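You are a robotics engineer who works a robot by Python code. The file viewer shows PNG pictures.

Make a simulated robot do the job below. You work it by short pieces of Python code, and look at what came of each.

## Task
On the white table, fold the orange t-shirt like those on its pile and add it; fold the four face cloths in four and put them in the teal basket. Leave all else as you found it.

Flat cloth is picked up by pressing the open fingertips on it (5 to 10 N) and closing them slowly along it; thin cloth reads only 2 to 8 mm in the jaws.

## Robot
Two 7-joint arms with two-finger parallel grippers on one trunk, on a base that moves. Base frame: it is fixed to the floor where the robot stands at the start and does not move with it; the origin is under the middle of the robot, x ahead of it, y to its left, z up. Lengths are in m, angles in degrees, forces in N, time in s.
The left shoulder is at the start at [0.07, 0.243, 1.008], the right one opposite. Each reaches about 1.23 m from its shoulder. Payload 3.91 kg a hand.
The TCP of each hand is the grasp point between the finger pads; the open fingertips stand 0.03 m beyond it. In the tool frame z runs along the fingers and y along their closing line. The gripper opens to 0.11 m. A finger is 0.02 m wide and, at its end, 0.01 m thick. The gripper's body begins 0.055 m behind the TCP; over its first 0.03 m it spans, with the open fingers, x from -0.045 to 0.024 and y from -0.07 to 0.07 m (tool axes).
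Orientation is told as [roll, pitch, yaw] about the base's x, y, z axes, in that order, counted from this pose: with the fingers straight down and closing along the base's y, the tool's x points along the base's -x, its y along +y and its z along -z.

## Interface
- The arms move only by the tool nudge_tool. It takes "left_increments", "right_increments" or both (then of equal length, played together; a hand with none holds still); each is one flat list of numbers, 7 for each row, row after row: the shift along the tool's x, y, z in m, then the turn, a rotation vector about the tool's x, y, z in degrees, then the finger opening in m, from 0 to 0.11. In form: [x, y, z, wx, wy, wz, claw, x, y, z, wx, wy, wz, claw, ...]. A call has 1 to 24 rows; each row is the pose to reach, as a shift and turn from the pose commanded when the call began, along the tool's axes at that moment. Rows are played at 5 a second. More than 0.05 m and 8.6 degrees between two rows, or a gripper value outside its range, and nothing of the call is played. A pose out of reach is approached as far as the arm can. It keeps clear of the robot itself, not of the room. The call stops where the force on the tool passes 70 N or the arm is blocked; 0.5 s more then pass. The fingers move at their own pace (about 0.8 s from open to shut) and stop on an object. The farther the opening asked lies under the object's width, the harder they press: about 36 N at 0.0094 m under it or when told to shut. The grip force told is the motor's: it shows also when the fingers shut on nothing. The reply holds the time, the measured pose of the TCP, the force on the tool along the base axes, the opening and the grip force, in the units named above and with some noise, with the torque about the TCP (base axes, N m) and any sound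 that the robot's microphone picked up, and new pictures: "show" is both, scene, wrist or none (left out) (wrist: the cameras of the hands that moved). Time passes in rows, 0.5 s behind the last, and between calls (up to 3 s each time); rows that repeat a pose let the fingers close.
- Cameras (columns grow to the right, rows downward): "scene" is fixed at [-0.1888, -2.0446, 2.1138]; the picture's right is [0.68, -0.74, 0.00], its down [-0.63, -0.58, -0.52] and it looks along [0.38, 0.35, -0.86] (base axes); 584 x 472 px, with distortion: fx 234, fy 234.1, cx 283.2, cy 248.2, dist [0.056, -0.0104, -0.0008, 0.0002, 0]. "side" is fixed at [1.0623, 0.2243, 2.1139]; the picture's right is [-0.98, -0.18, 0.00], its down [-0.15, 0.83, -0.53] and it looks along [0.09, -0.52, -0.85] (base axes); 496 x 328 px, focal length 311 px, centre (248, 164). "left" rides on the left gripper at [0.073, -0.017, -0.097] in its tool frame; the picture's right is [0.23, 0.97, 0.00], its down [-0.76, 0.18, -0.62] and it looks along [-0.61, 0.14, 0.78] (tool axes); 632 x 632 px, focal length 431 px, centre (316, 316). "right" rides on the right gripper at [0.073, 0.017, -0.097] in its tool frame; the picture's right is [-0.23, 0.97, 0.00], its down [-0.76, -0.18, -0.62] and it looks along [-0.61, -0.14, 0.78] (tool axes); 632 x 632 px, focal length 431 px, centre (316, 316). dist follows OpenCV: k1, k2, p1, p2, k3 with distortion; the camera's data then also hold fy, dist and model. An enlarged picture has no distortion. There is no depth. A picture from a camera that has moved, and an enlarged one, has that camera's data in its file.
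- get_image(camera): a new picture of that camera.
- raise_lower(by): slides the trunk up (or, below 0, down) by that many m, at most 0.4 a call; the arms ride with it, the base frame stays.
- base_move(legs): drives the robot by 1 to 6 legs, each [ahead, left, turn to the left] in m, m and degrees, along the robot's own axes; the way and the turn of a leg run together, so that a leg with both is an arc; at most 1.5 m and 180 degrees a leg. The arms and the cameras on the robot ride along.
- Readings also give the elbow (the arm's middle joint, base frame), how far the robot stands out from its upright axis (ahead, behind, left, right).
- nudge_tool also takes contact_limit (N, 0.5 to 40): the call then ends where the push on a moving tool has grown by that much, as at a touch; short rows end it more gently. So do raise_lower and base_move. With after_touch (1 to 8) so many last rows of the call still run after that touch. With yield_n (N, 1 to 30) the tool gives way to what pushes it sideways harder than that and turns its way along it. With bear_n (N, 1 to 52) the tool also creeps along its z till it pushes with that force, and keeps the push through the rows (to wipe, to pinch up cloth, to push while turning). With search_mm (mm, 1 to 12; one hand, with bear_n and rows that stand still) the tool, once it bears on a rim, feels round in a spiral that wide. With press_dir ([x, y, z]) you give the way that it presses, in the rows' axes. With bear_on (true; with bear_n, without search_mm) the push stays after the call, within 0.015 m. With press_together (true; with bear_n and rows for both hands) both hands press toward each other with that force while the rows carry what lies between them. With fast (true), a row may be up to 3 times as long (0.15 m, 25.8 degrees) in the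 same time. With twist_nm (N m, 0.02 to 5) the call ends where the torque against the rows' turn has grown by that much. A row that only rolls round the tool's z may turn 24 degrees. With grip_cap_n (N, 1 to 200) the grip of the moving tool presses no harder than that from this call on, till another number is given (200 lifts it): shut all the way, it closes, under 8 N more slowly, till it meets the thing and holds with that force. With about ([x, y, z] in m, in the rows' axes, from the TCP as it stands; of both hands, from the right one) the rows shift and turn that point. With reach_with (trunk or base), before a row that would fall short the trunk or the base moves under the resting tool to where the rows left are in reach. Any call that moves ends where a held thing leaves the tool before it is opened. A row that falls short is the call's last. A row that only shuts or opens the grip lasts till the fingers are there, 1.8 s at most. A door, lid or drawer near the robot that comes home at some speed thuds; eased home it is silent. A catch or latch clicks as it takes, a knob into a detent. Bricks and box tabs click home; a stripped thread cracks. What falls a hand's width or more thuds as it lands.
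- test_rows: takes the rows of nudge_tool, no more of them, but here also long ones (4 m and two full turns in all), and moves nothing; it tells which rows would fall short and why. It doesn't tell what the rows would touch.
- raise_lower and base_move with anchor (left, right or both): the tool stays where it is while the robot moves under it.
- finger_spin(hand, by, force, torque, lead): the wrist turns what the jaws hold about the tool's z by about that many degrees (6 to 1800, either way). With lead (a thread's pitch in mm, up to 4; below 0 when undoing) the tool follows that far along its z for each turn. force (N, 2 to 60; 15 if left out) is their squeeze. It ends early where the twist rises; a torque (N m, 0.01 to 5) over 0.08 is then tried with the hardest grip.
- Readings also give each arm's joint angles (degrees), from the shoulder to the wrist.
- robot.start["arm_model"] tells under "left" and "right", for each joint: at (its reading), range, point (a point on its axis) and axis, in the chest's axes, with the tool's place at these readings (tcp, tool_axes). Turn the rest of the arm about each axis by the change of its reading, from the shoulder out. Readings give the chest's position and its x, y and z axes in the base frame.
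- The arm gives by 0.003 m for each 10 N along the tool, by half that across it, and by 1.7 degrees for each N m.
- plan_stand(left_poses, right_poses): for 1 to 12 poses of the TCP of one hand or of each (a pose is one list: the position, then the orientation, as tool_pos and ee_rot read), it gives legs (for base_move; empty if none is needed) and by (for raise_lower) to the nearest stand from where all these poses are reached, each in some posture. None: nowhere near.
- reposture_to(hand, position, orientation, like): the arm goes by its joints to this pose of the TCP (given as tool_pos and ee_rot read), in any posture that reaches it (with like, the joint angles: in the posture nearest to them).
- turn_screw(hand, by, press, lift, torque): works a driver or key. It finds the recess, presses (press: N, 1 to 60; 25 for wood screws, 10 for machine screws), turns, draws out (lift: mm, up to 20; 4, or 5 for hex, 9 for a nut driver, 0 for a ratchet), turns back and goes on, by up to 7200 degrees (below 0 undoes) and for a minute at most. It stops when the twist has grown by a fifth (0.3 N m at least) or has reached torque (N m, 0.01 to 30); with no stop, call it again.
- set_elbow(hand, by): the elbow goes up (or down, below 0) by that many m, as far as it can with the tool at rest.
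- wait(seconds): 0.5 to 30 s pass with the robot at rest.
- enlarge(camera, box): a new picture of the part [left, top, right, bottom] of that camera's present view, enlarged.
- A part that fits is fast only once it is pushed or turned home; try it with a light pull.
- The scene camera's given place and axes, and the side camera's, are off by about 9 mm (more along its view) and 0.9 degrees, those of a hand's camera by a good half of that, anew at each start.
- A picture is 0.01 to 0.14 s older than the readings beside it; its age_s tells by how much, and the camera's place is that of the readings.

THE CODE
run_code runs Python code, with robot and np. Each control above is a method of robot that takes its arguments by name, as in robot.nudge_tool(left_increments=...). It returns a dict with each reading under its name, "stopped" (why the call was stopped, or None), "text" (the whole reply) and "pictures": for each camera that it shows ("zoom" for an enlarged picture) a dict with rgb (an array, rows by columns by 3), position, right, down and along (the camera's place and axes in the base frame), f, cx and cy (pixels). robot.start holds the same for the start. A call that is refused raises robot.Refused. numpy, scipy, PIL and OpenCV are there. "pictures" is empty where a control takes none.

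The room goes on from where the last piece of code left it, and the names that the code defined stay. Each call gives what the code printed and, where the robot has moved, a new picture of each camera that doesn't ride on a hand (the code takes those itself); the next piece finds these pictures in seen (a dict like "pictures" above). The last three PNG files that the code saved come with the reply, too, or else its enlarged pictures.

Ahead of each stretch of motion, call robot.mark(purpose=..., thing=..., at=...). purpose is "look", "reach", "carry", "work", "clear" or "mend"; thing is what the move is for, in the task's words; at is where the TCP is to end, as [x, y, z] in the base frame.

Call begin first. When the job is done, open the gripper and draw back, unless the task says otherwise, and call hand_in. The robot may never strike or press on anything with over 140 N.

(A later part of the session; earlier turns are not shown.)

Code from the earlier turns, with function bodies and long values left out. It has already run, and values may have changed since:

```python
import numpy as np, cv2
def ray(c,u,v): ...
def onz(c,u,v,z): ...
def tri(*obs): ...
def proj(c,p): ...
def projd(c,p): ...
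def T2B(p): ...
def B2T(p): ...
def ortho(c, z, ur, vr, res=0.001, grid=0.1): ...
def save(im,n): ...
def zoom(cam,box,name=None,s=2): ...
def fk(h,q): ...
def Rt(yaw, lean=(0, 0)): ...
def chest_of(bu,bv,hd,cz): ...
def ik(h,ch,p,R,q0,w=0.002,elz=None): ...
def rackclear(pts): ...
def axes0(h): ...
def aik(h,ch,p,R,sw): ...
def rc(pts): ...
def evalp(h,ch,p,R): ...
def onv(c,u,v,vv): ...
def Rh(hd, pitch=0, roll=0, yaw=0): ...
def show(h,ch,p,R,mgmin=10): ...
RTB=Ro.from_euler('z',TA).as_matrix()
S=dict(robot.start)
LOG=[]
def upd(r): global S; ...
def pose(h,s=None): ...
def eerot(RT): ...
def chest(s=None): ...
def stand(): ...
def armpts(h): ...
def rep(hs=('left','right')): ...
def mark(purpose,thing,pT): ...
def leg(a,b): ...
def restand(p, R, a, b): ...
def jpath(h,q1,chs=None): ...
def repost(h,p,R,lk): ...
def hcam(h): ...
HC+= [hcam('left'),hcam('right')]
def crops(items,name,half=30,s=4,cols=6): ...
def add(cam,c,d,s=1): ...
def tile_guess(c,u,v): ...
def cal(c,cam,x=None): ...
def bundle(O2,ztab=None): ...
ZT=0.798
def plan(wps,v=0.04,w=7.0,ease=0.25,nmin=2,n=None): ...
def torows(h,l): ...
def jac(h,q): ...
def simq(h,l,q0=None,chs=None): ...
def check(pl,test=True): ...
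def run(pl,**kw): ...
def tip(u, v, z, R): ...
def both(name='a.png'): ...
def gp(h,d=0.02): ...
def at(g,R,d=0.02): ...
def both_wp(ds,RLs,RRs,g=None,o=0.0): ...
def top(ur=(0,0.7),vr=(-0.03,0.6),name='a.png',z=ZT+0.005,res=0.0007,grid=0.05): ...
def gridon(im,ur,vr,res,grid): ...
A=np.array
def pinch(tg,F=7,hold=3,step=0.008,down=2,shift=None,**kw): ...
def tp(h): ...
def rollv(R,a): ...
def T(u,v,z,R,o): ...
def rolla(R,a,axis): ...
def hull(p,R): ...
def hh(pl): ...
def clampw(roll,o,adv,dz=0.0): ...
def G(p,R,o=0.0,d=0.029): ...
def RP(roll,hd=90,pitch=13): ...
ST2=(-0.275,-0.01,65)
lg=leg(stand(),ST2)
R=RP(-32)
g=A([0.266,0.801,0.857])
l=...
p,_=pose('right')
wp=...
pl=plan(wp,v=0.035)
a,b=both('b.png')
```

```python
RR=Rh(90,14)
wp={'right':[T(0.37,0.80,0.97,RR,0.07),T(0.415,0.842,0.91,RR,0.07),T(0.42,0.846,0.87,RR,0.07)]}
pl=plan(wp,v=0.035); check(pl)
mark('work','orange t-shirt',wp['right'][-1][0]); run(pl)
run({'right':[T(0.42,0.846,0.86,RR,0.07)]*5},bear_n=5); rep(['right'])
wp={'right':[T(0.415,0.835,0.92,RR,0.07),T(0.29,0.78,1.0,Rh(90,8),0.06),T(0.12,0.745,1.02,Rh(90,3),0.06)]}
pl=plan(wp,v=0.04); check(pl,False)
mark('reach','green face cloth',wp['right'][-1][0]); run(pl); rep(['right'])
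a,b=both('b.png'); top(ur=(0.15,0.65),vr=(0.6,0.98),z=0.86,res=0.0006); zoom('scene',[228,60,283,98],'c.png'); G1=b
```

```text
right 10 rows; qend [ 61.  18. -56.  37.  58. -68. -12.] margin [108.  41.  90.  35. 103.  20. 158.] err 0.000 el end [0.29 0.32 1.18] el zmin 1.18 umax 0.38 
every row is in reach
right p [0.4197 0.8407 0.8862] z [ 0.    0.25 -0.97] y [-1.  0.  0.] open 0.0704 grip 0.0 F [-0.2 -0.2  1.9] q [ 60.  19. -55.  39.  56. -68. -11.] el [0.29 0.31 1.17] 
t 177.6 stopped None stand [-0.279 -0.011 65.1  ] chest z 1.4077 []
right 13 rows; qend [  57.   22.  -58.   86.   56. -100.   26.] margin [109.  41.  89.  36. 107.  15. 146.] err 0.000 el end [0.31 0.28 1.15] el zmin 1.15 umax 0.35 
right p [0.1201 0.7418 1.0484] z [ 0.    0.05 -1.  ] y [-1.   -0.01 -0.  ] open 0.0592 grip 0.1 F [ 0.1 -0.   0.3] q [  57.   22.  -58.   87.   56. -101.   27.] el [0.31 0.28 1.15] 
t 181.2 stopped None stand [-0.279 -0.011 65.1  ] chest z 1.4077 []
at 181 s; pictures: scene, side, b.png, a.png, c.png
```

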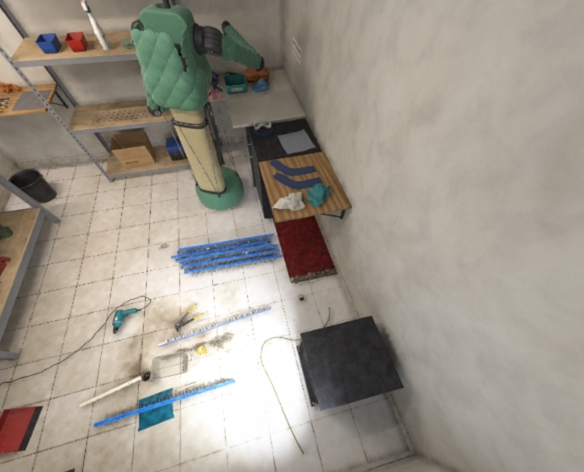

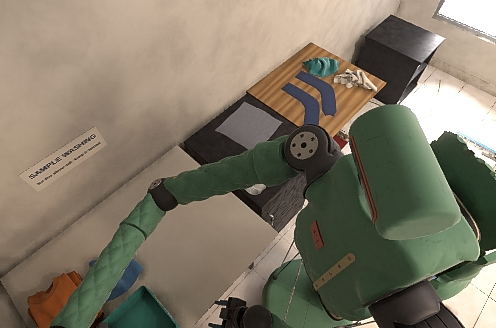

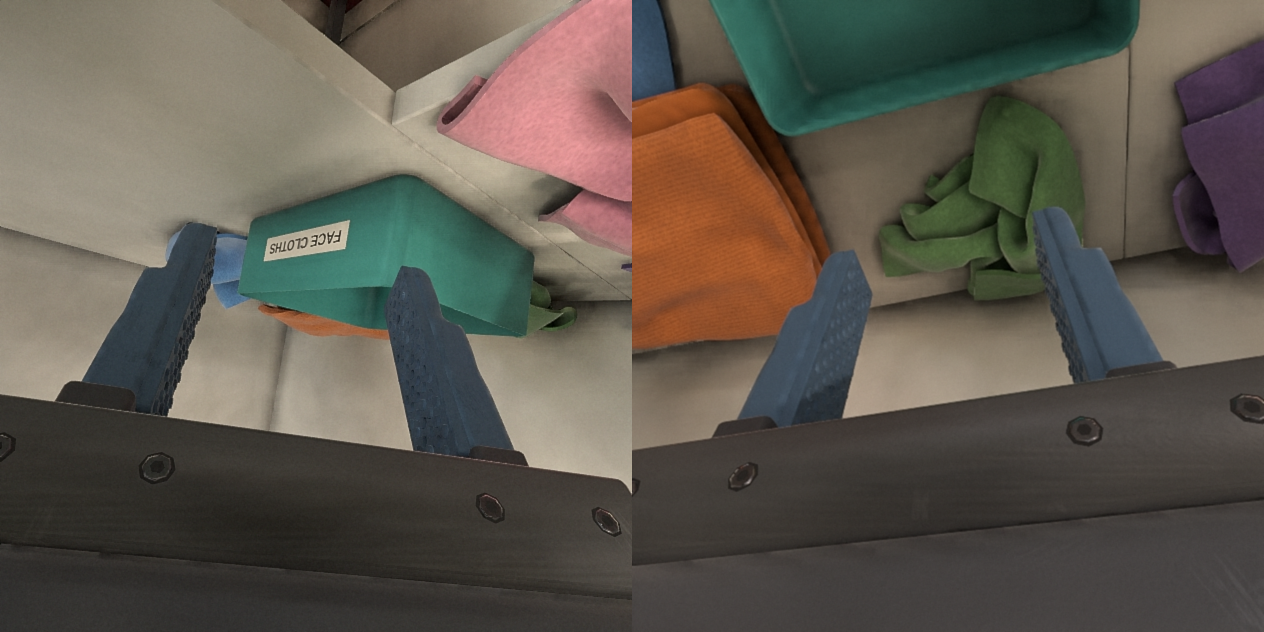

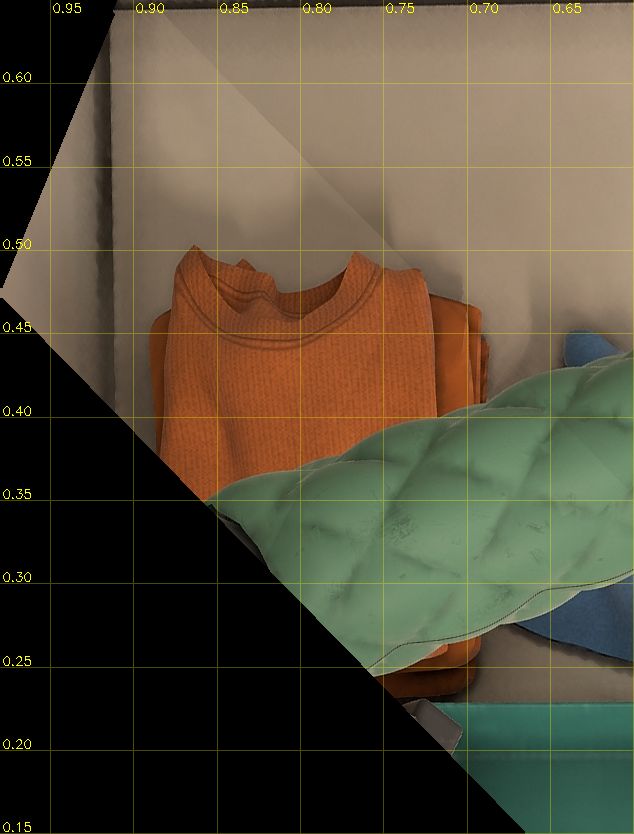

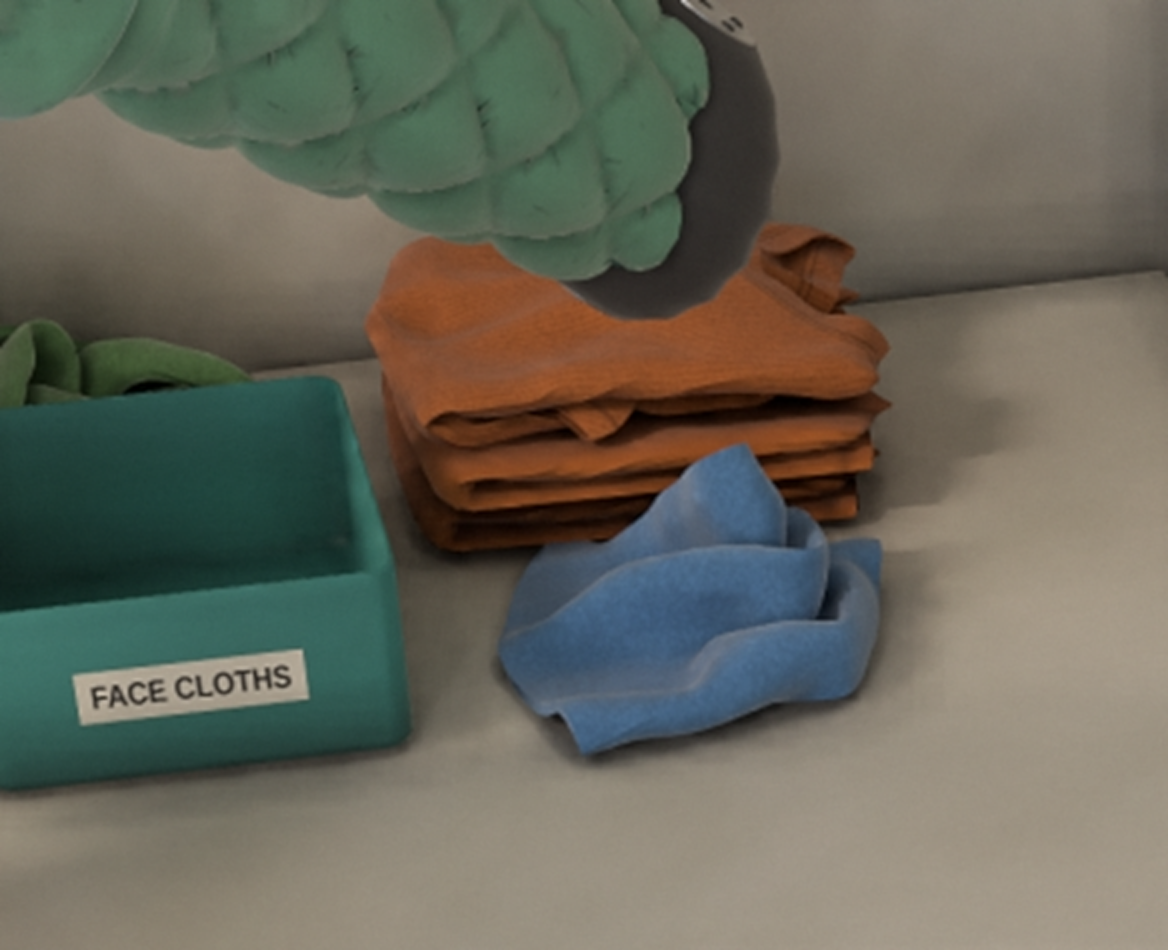

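```python
def hz(h,box,name=None,flip=True,s=1):
    c=cal(robot.enlarge(camera=h,box=[int(x) for x in box])['pictures']['zoom'],h)
    if name: save(cv2.resize(c['rgb'],None,fx=s,fy=s,interpolation=cv2.INTER_CUBIC) if s!=1 else c['rgb'],name)
    return c
def bright(im,g=0.7): return (255*(im/255.)**g).astype(np.uint8)
zg=hz('right',[235,80,465,310]); zp=hz('right',[432,40,632,240])
save(bright(np.hstack([zg['rgb'],zp['rgb']])),'a.png')
zs3=cal(zoom('scene',[198,64,242,100],'b.png'),'scene')
z1=hz('left',[432,0,632,200]); z2=hz('left',[472,200,632,360]); save(bright(np.hstack([z1['rgb'],z2['rgb']])),'c.png')
```

```text
at 181 s; pictures: a.png, b.png, c.png
```

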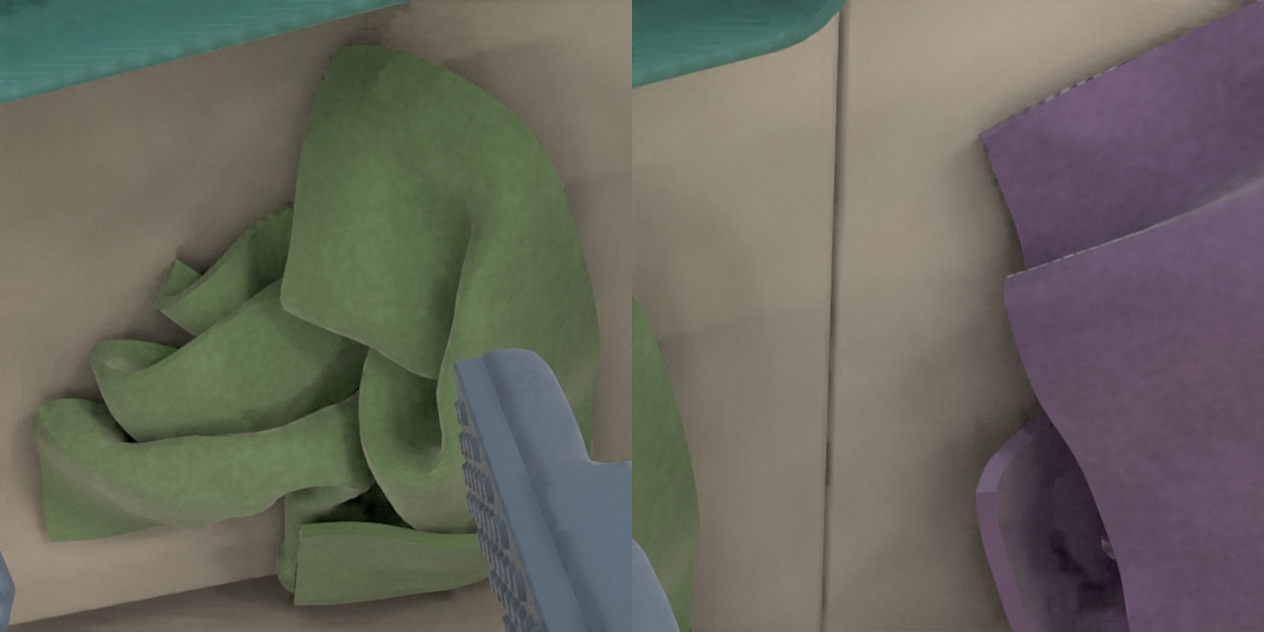

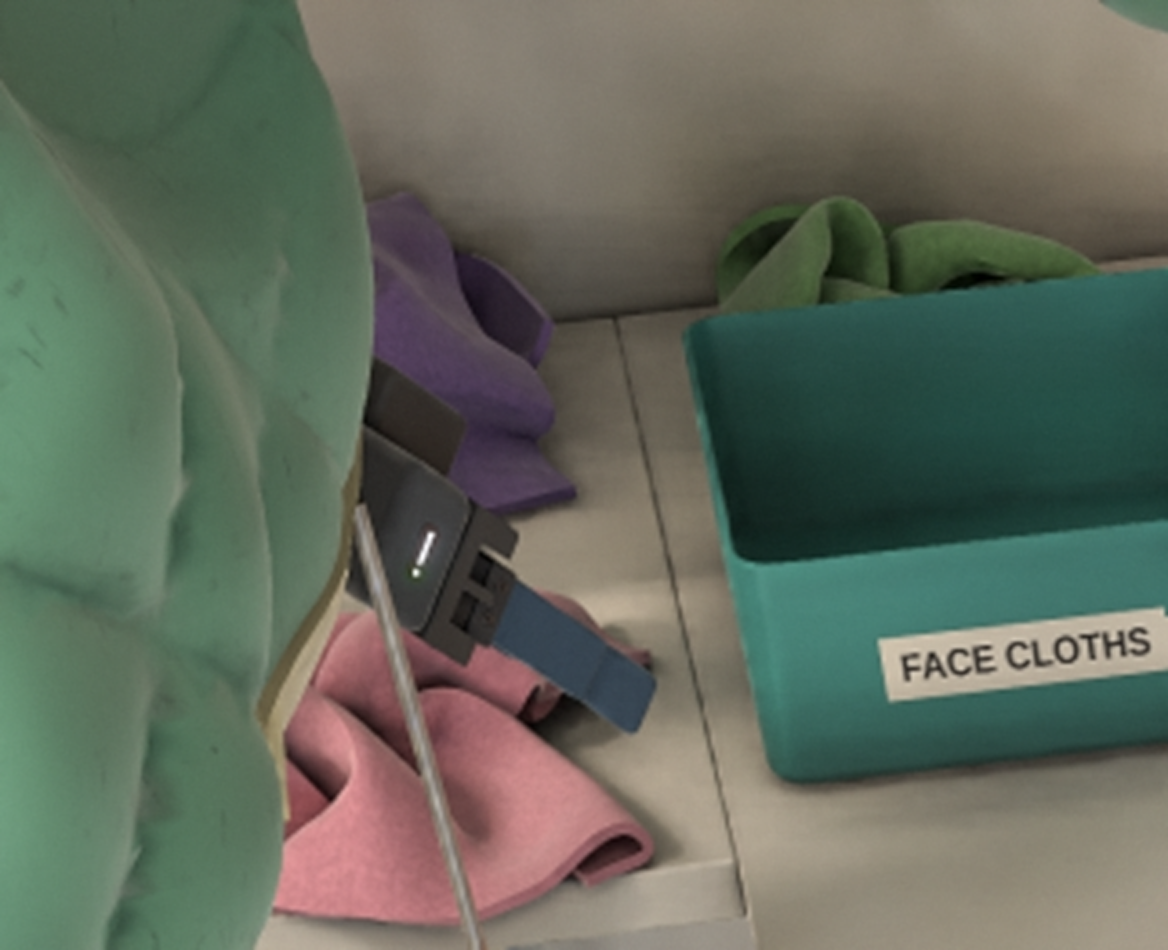

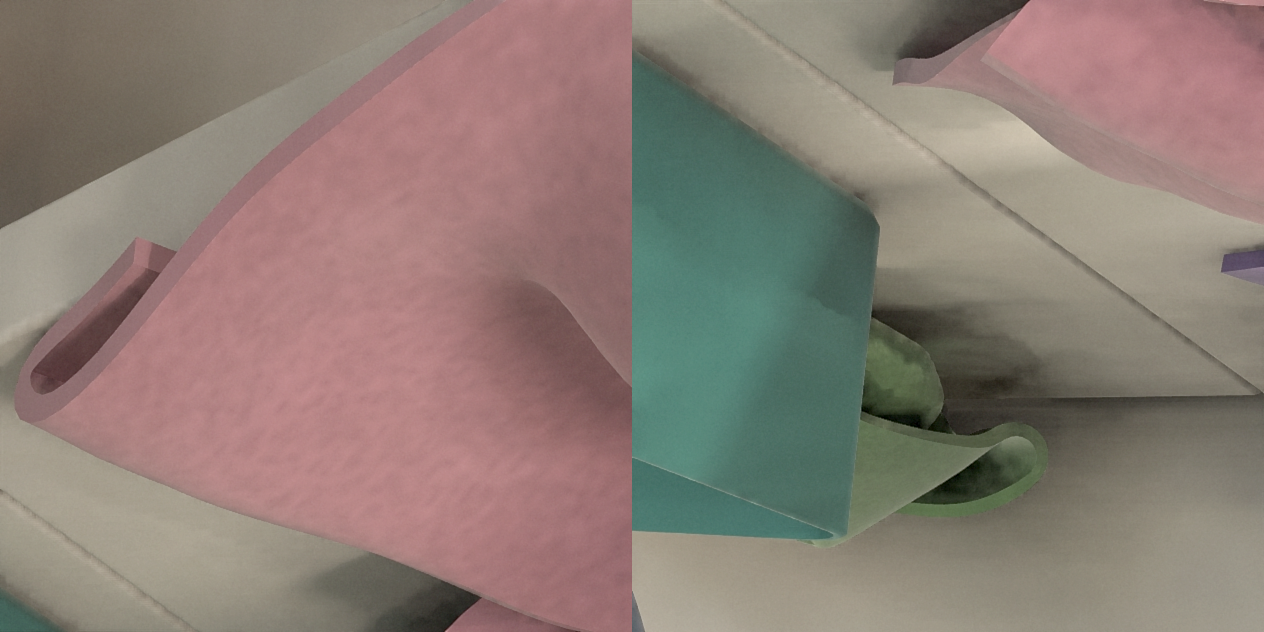

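```python
MOUNT={}
for h,c in [('left',HC[2]),('right',HC[3])]:
    p,R=c['pose']; RB=RTB@R; MOUNT[h]=(RB.T@(np.array(c['position'])-T2B(p)),RB.T@np.stack([c['right'],c['down'],c['along']],1))
def mkcam(h,s):
    p,R=pose(h,s); RB=RTB@R; A_=RB@MOUNT[h][1]
    return cal(dict(position=T2B(p)+RB@MOUNT[h][0],right=A_[:,0],down=A_[:,1],along=A_[:,2],f=430.7,cx=316.,cy=316.),h)
def TT(*o):
    p,e=tri(*o); return B2T(p).round(4),e
def OZ(c,u,v,z=ZT+0.004): return B2T(onz(c,u,v,z)).round(4)
ALL=[]
def both(name='a.png'):
    a,b=cal(hcam('left'),'left'),cal(hcam('right'),'right'); ALL.append((S['t'],a,b))
    if name: save(bright(np.hstack([a['rgb'],b['rgb']]),0.8),name)
    return a,b
s173=[s for s in LOG if abs(s['t']-173.4)<0.05][0]; c173=mkcam('right',s173)
print('green corner',TT((zg,283,305),(c173,553,138)))
print('green c2',TT((zg,298,603),(c173,503,253)))
print('purple corner',TT((zp,981-632,137),(zs3,578/2,492/2),(z2,1221-632,268)))
print('purple edges',OZ(zp,630,2),OZ(zp,1022-632,262))
print('purple fold',TT((zp,1005-632,280),(zs3,553/2,412/2)))
save(bright(np.hstack([ortho(G1,0.803,(-0.2,0.25),(0.68,0.98),0.0005,0.05),ortho(G1,0.84,(-0.2,0.25),(0.68,0.98),0.0005,0.05)])),'a.png')
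```

```text
green corner (array([0.1169, 0.8072, 0.834 ]), [0.0014, 0.0014])
green c2 (array([0.1355, 0.9398, 0.7991]), [0.0022, 0.0022])
purple corner (array([-0.0409,  0.7759,  0.8028]), [0.0011, 0.0014, 0.0018])
purple edges [-0.0958  0.7618  0.802 ] [-0.0528  0.8066  0.802 ]
purple fold (array([-0.0438,  0.8038,  0.818 ]), [0.0014, 0.0014])
at 181 s; pictures: a.png
```

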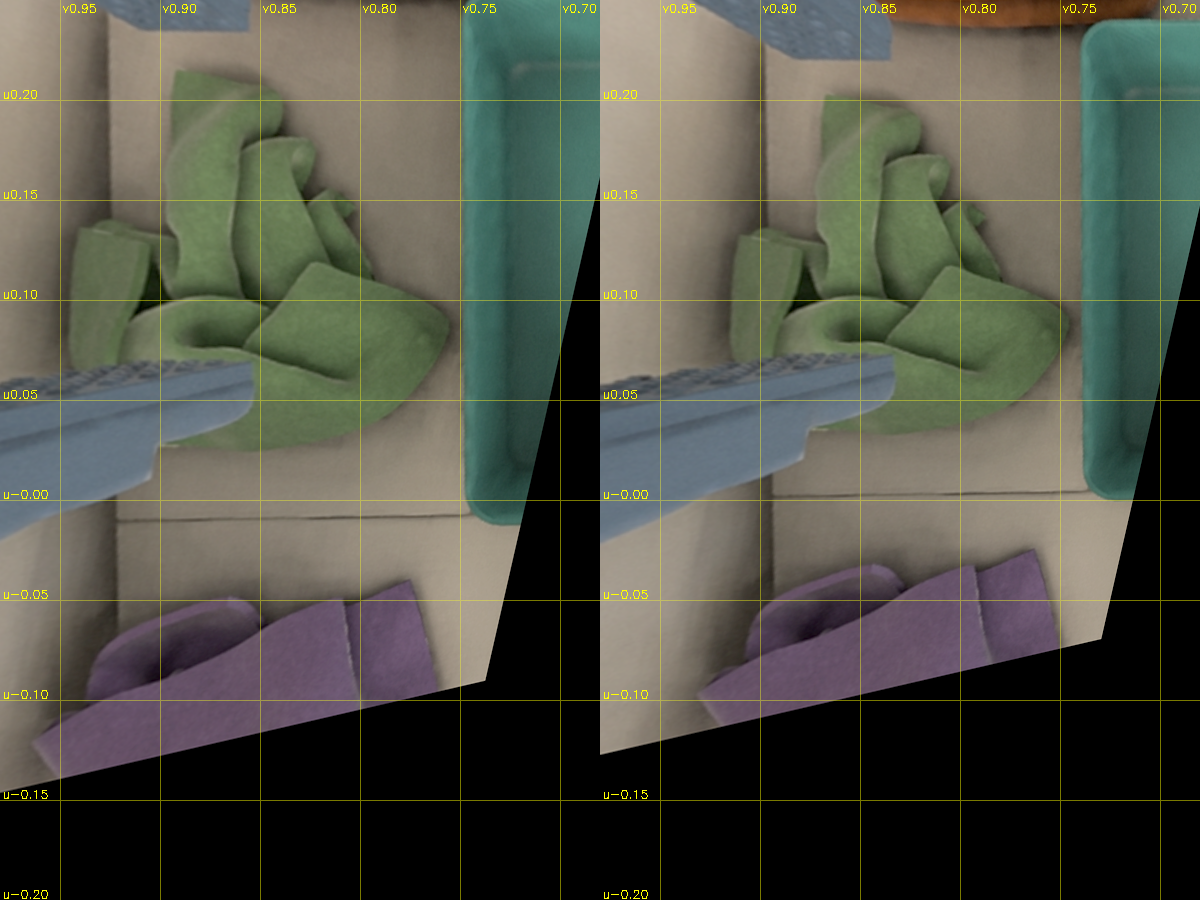

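```python
RR=Rh(104.5,10); gR=(-0.075,0.780)
wp={'right':[T(0.0,0.74,0.98,Rh(98,6),0.05),T(-0.068,0.765,0.91,RR,0.036),T(-0.075,0.775,0.865,RR,0.036)]}
pl=plan(wp,v=0.04); check(pl); print(hh(pl).min())
mark('reach','purple face cloth',tip(*gR,ZT,RR)); run(pl); rep(['right'])
a,b=both('b.png'); save(bright(ortho(b,0.803,(-0.2,0.05),(0.70,0.95),0.0004,0.02)),'a.png')
```

```text
right 9 rows; qend [ 50.  10. -68.  79.  46. -84.  20.] margin [114.  33.  79.  55. 108.  15. 145.] err 0.000 el end [0.2  0.31 1.08] el zmin 1.08 umax 0.31 
every row is in reach
0.188
right p [-0.0743  0.7706  0.8955] z [-0.05  0.16 -0.99] y [-0.97 -0.25  0.01] open 0.0357 grip 0.1 F [-0.1  0.  -0.1] q [ 50.  10. -68.  80.  45. -85.  21.] el [0.2  0.31 1.08] 
t 184.2 stopped None stand [-0.279 -0.011 65.1  ] chest z 1.4072 []
at 184 s; pictures: scene, side, b.png, a.png
```

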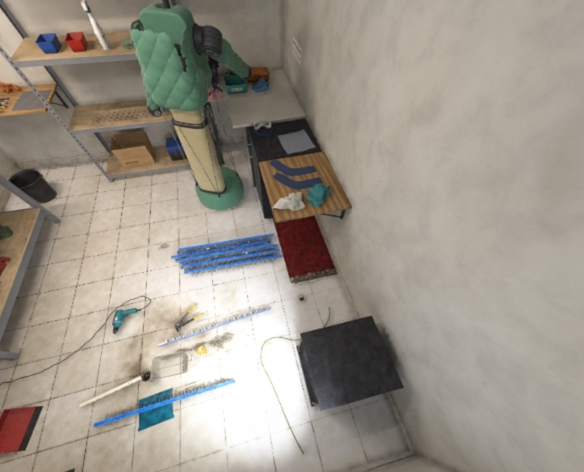

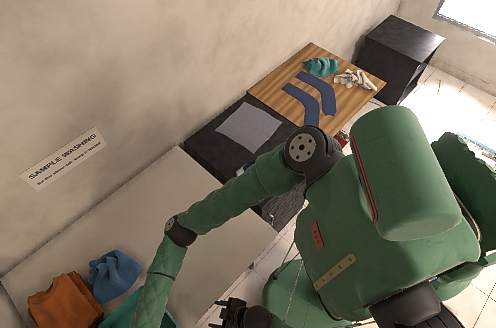

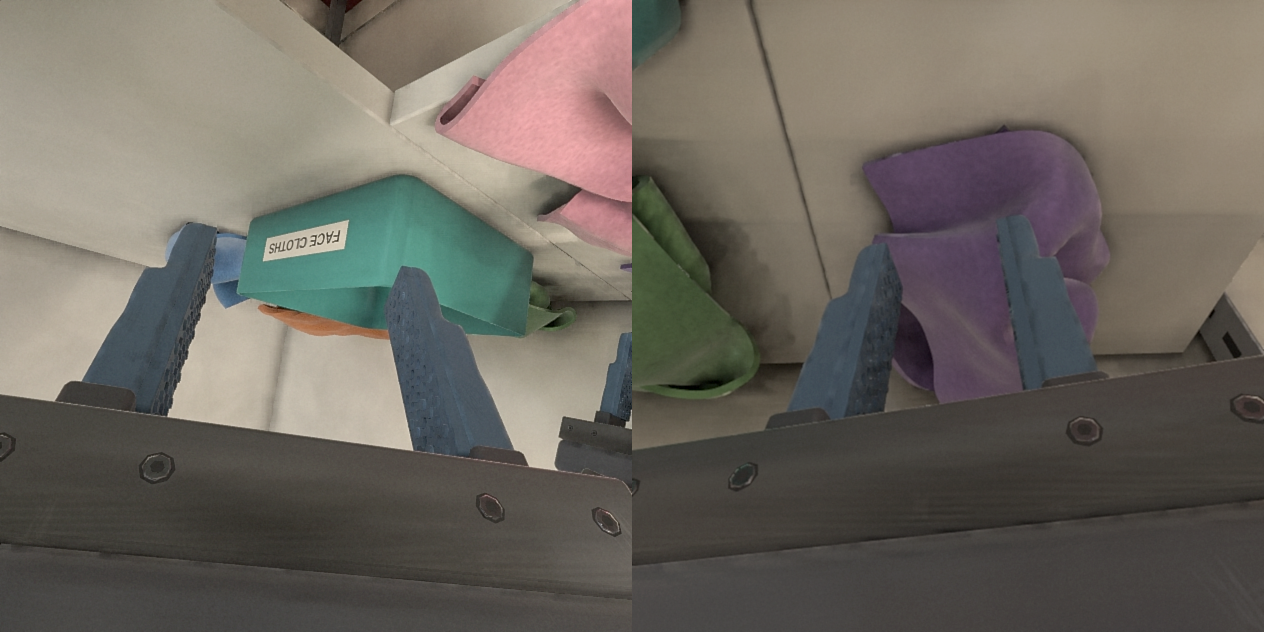

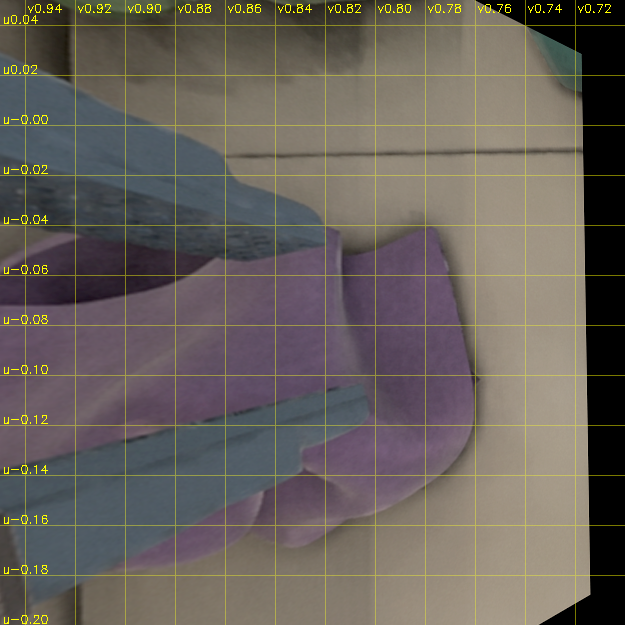

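```python
gR=(-0.067,0.783)
pl=plan({'right':[T(*gR,0.815,RR,0.03)]},v=0.025); run(pl)
pinch({'right':(tip(*gR,ZT+0.004,RR),RR)},F=7); rep(['right'])
a,b=both('c.png')
if S['right_opening']>0.002:
    wp={'right':[G((-0.062,0.775,0.85),RR),G((-0.06,0.76,1.0),RR),G((-0.04,0.73,1.2),Rh(98,14))]}
    pl=plan(wp,v=0.035); check(pl)
    mark('carry','purple face cloth',wp['right'][-1][0]); run(pl); rep(['right'])
    a,b=both('b.png'); zoom('scene',[190,30,260,105],'a.png');
```

```text
right p [-0.0659  0.7784  0.8353] z [-0.05  0.17 -0.98] y [-0.97 -0.25  0.  ] open 0.0 grip 18.8 F [-0.6 -1.   7.1] q [ 48.   9. -69.  74.  44. -79.  18.] el [0.18 0.31 1.06] 
t 193.5 stopped None stand [-0.279 -0.011 65.1  ] chest z 1.4074 []
at 194 s; pictures: scene, side, c.png
```

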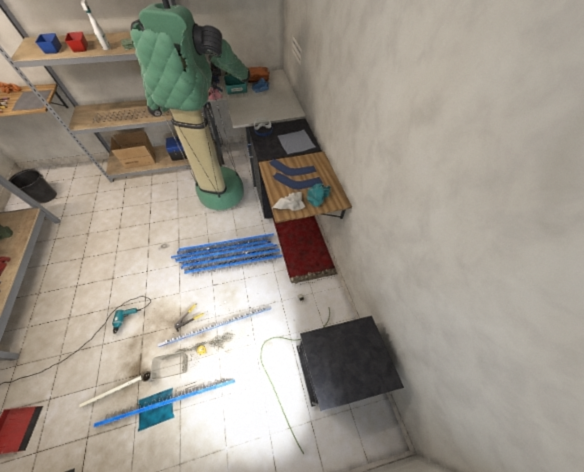

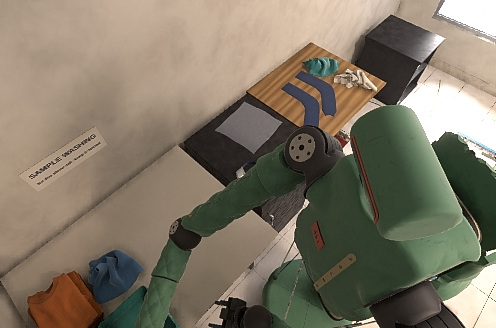

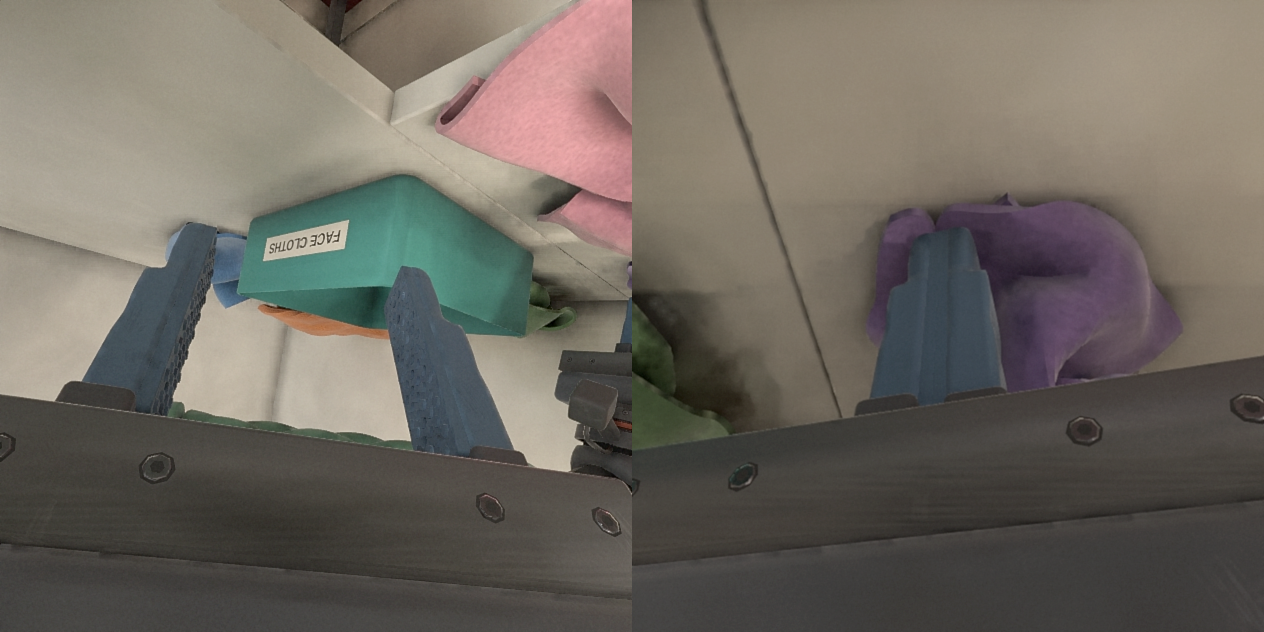

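```python
z1=hz('right',[220,150,440,370]); z2=hz('left',[512,200,632,320]); save(bright(np.hstack([z1['rgb'],z2['rgb']])),'a.png'); zoom('scene',[198,62,232,92],'b.png'); print(S['text'])
```

```text
t: 193.5
left_tool_pos: [1.1952, 0.1077, 0.9279]
left_ee_rot: [-0.3, -45.4, -3.0]
left_wrist_force: [0.5, 0.9, -0.4]
left_mean force: [0.43, 0.81, -0.44]
left_ft_torque: [-0.09, -0.01, -0.08]
left_opening: 0.062
left_finger_force: 0.0
left_joint angles: [-5.4, 22.0, -43.0, 133.5, 0.4, -69.7, 16.4]
left_elbow: [0.609, 0.266, 0.897]
right_tool_pos: [1.4053, 0.4175, 0.8353]
right_ee_rot: [0.2, -10.2, 70.9]
right_wrist_force: [-1.1, -0.5, 7.1]
right_mean force: [-0.63, 0.05, 7.55]
right_ft_torque: [-0.09, 0.04, 0.0]
right_opening: 0.0
right_finger_force: 18.8
right_joint angles: [48.5, 8.8, -68.7, 73.7, 44.1, -79.1, 18.0]
right_elbow: [1.351, -0.117, 1.06]
right joints allow a turn about the tool's z of: [150.0, -200.0]
trunk travel left (down, up): [-0.853, 0.087]
robot x, y, heading: [0.7891, -0.1198, 31.3]
stands out: [0.85, 0.27, 0.52, 0.38]
chest position: [0.7936, -0.1138, 1.4074]
chest axes: [[0.8537, 0.5207, -0.0061], [-0.5207, 0.8537, -0.001], [0.0047, 0.0041, 1.0]]
at 194 s; pictures: a.png, b.png
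```

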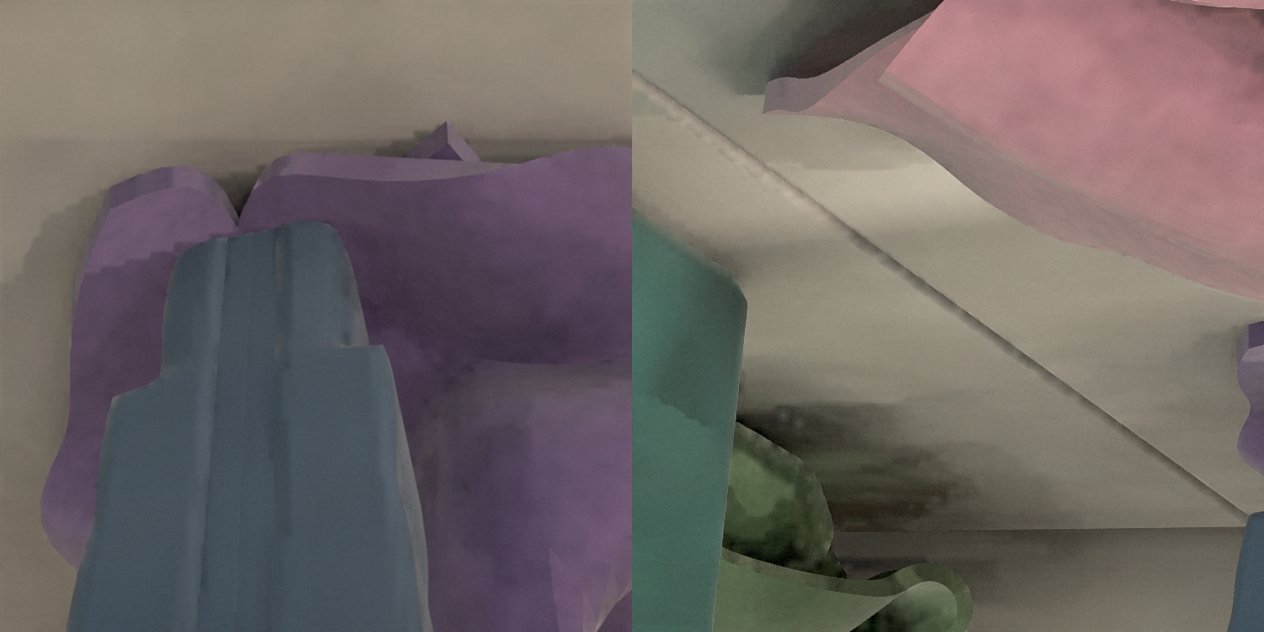

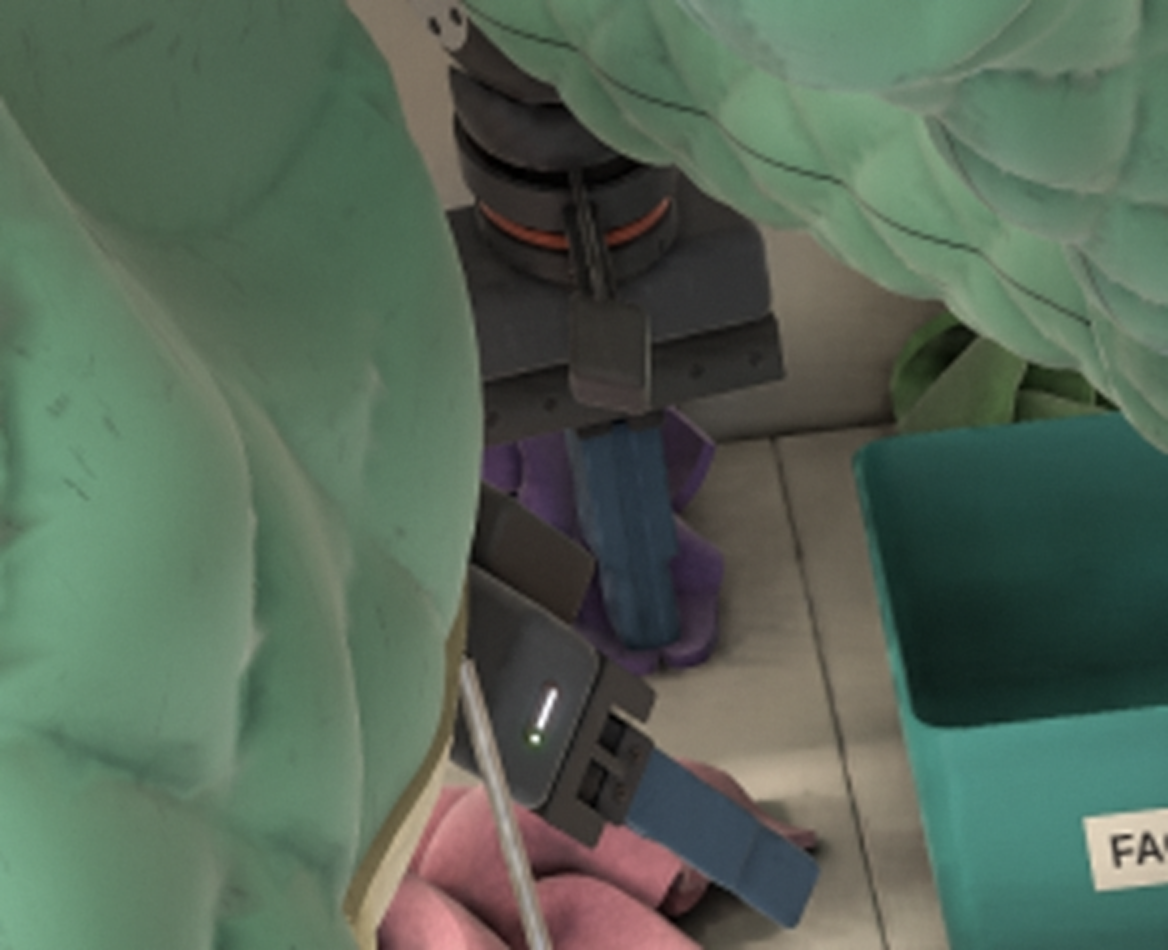

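```python
mark('mend','purple face cloth',tip(-0.07,0.781,0.84,RR))
pl=plan({'right':[T(-0.067,0.782,0.822,RR,0.0),T(-0.068,0.778,0.845,RR,0.05)]},v=0.02); run(pl); rep(['right'])
a,b=both('b.png'); save(bright(ortho(b,0.803,(-0.2,0.05),(0.70,0.95),0.0004,0.02)),'a.png')
```

```text
right p [-0.0668  0.7731  0.8728] z [-0.04  0.17 -0.99] y [-0.97 -0.25 -0.  ] open 0.0496 grip 0.0 F [-0.1 -0.1 -0.3] q [ 50.  10. -68.  78.  44. -83.  20.] el [0.2  0.31 1.07] 
t 194.8 stopped None stand [-0.279 -0.011 65.1  ] chest z 1.4074 []
at 195 s; pictures: scene, side, b.png, a.png
```

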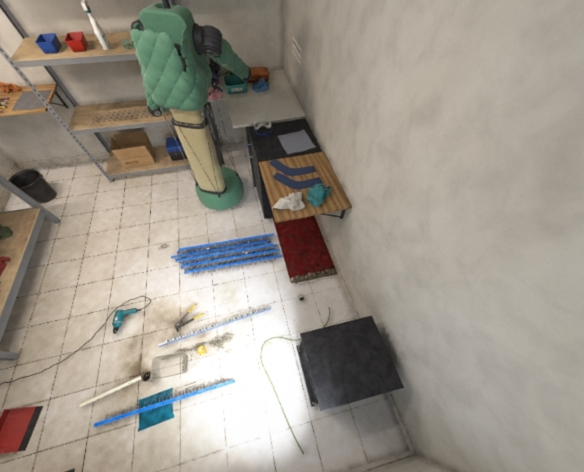

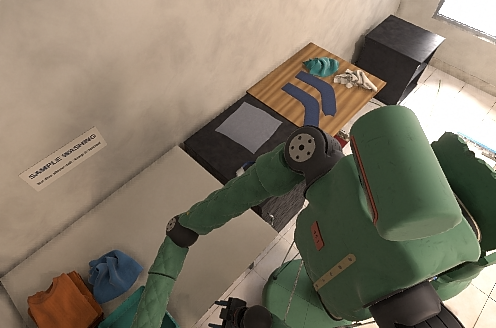

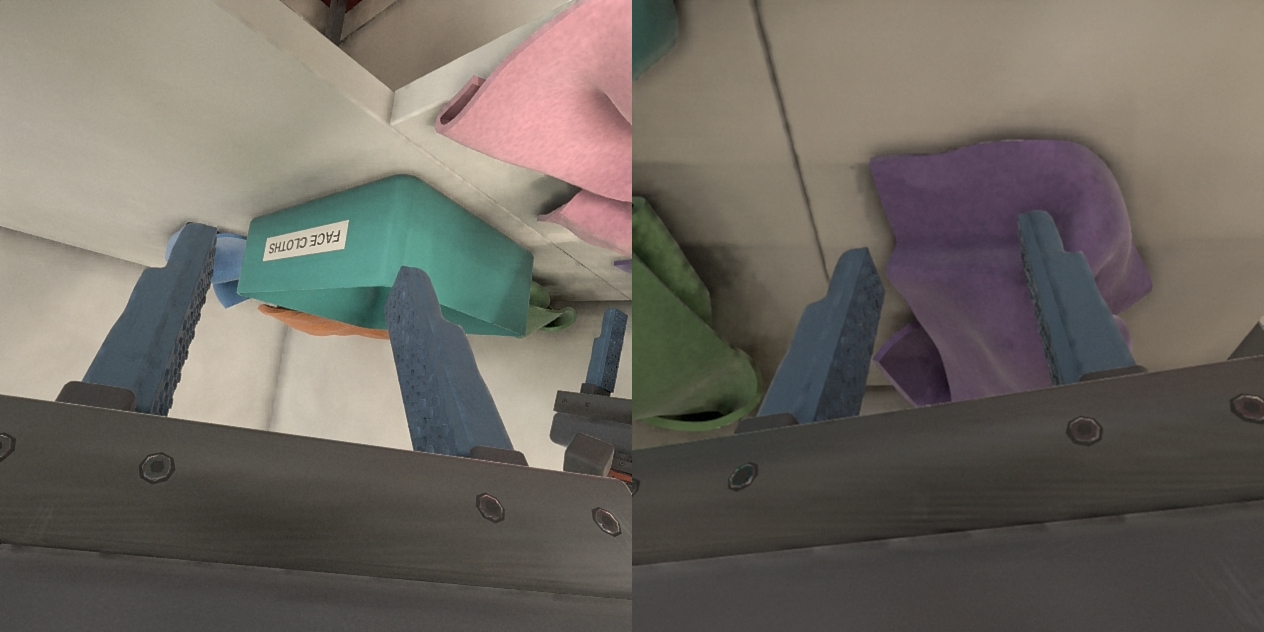

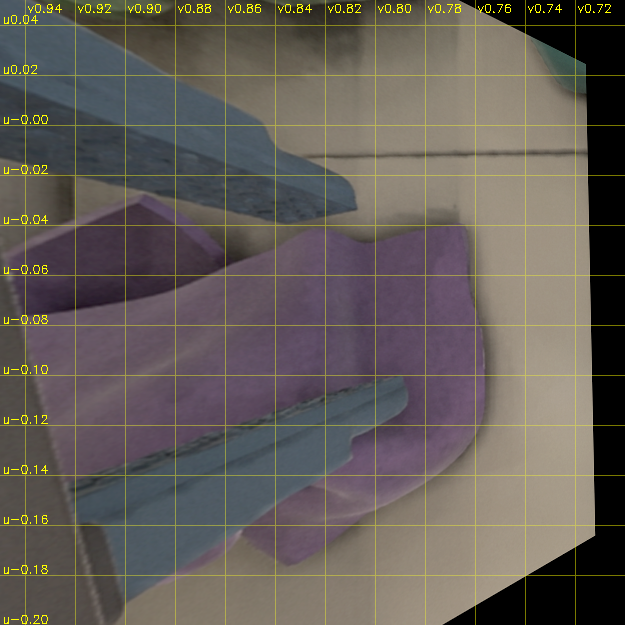

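```python
RR=Rh(97,8); gR=(-0.076,0.778)
mark('reach','purple face cloth',tip(*gR,ZT,RR))
pl=plan({'right':[T(*gR,0.818,RR,0.048)]},v=0.025); run(pl)
pinch({'right':(tip(*gR,ZT+0.005,RR),RR)},F=7,step=0.007); rep(['right'])
a,b=both('c.png')
if S['right_opening']>0.002:
    wp={'right':[G((-0.072,0.772,0.85),RR),G((-0.06,0.76,1.0),RR),G((-0.04,0.73,1.2),Rh(95,12))]}
    pl=plan(wp,v=0.035); check(pl)
    mark('carry','purple face cloth',wp['right'][-1][0]); run(pl); rep(['right'])
    a,b=both('b.png'); zoom('scene',[190,30,260,105],'a.png');
```

```text
right p [-0.076   0.7739  0.836 ] z [-0.01  0.14 -0.99] y [-0.99 -0.12 -0.01] open 0.0059 grip 23.7 F [-0.8 -0.9  7. ] q [ 48.   7. -68.  74.  42. -83.  26.] el [0.17 0.31 1.06] 
t 199.8 stopped None stand [-0.279 -0.011 65.1  ] chest z 1.4074 []
right 15 rows; qend [  62.   13.  -54.   99.   56. -110.   37.] margin [108.  30.  80.  45. 108.   5. 135.] err 0.000 el end [0.25 0.35 1.18] el zmin 1.06 umax 0.25 
every row is in reach
right p [-0.0374  0.7232  1.2253] z [-0.02  0.2  -0.98] y [-1.   -0.09  0.  ] open 0.0053 grip 22.0 F [-0.3 -0.1 -0.3] q [  71.   18.  -65.  100.   65. -102.   43.] el [0.3  0.35 1.25] 
t 203.3 stopped None stand [-0.279 -0.011 65.1  ] chest z 1.407 []
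at 204 s; pictures: scene, side, c.png, b.png, a.png
```

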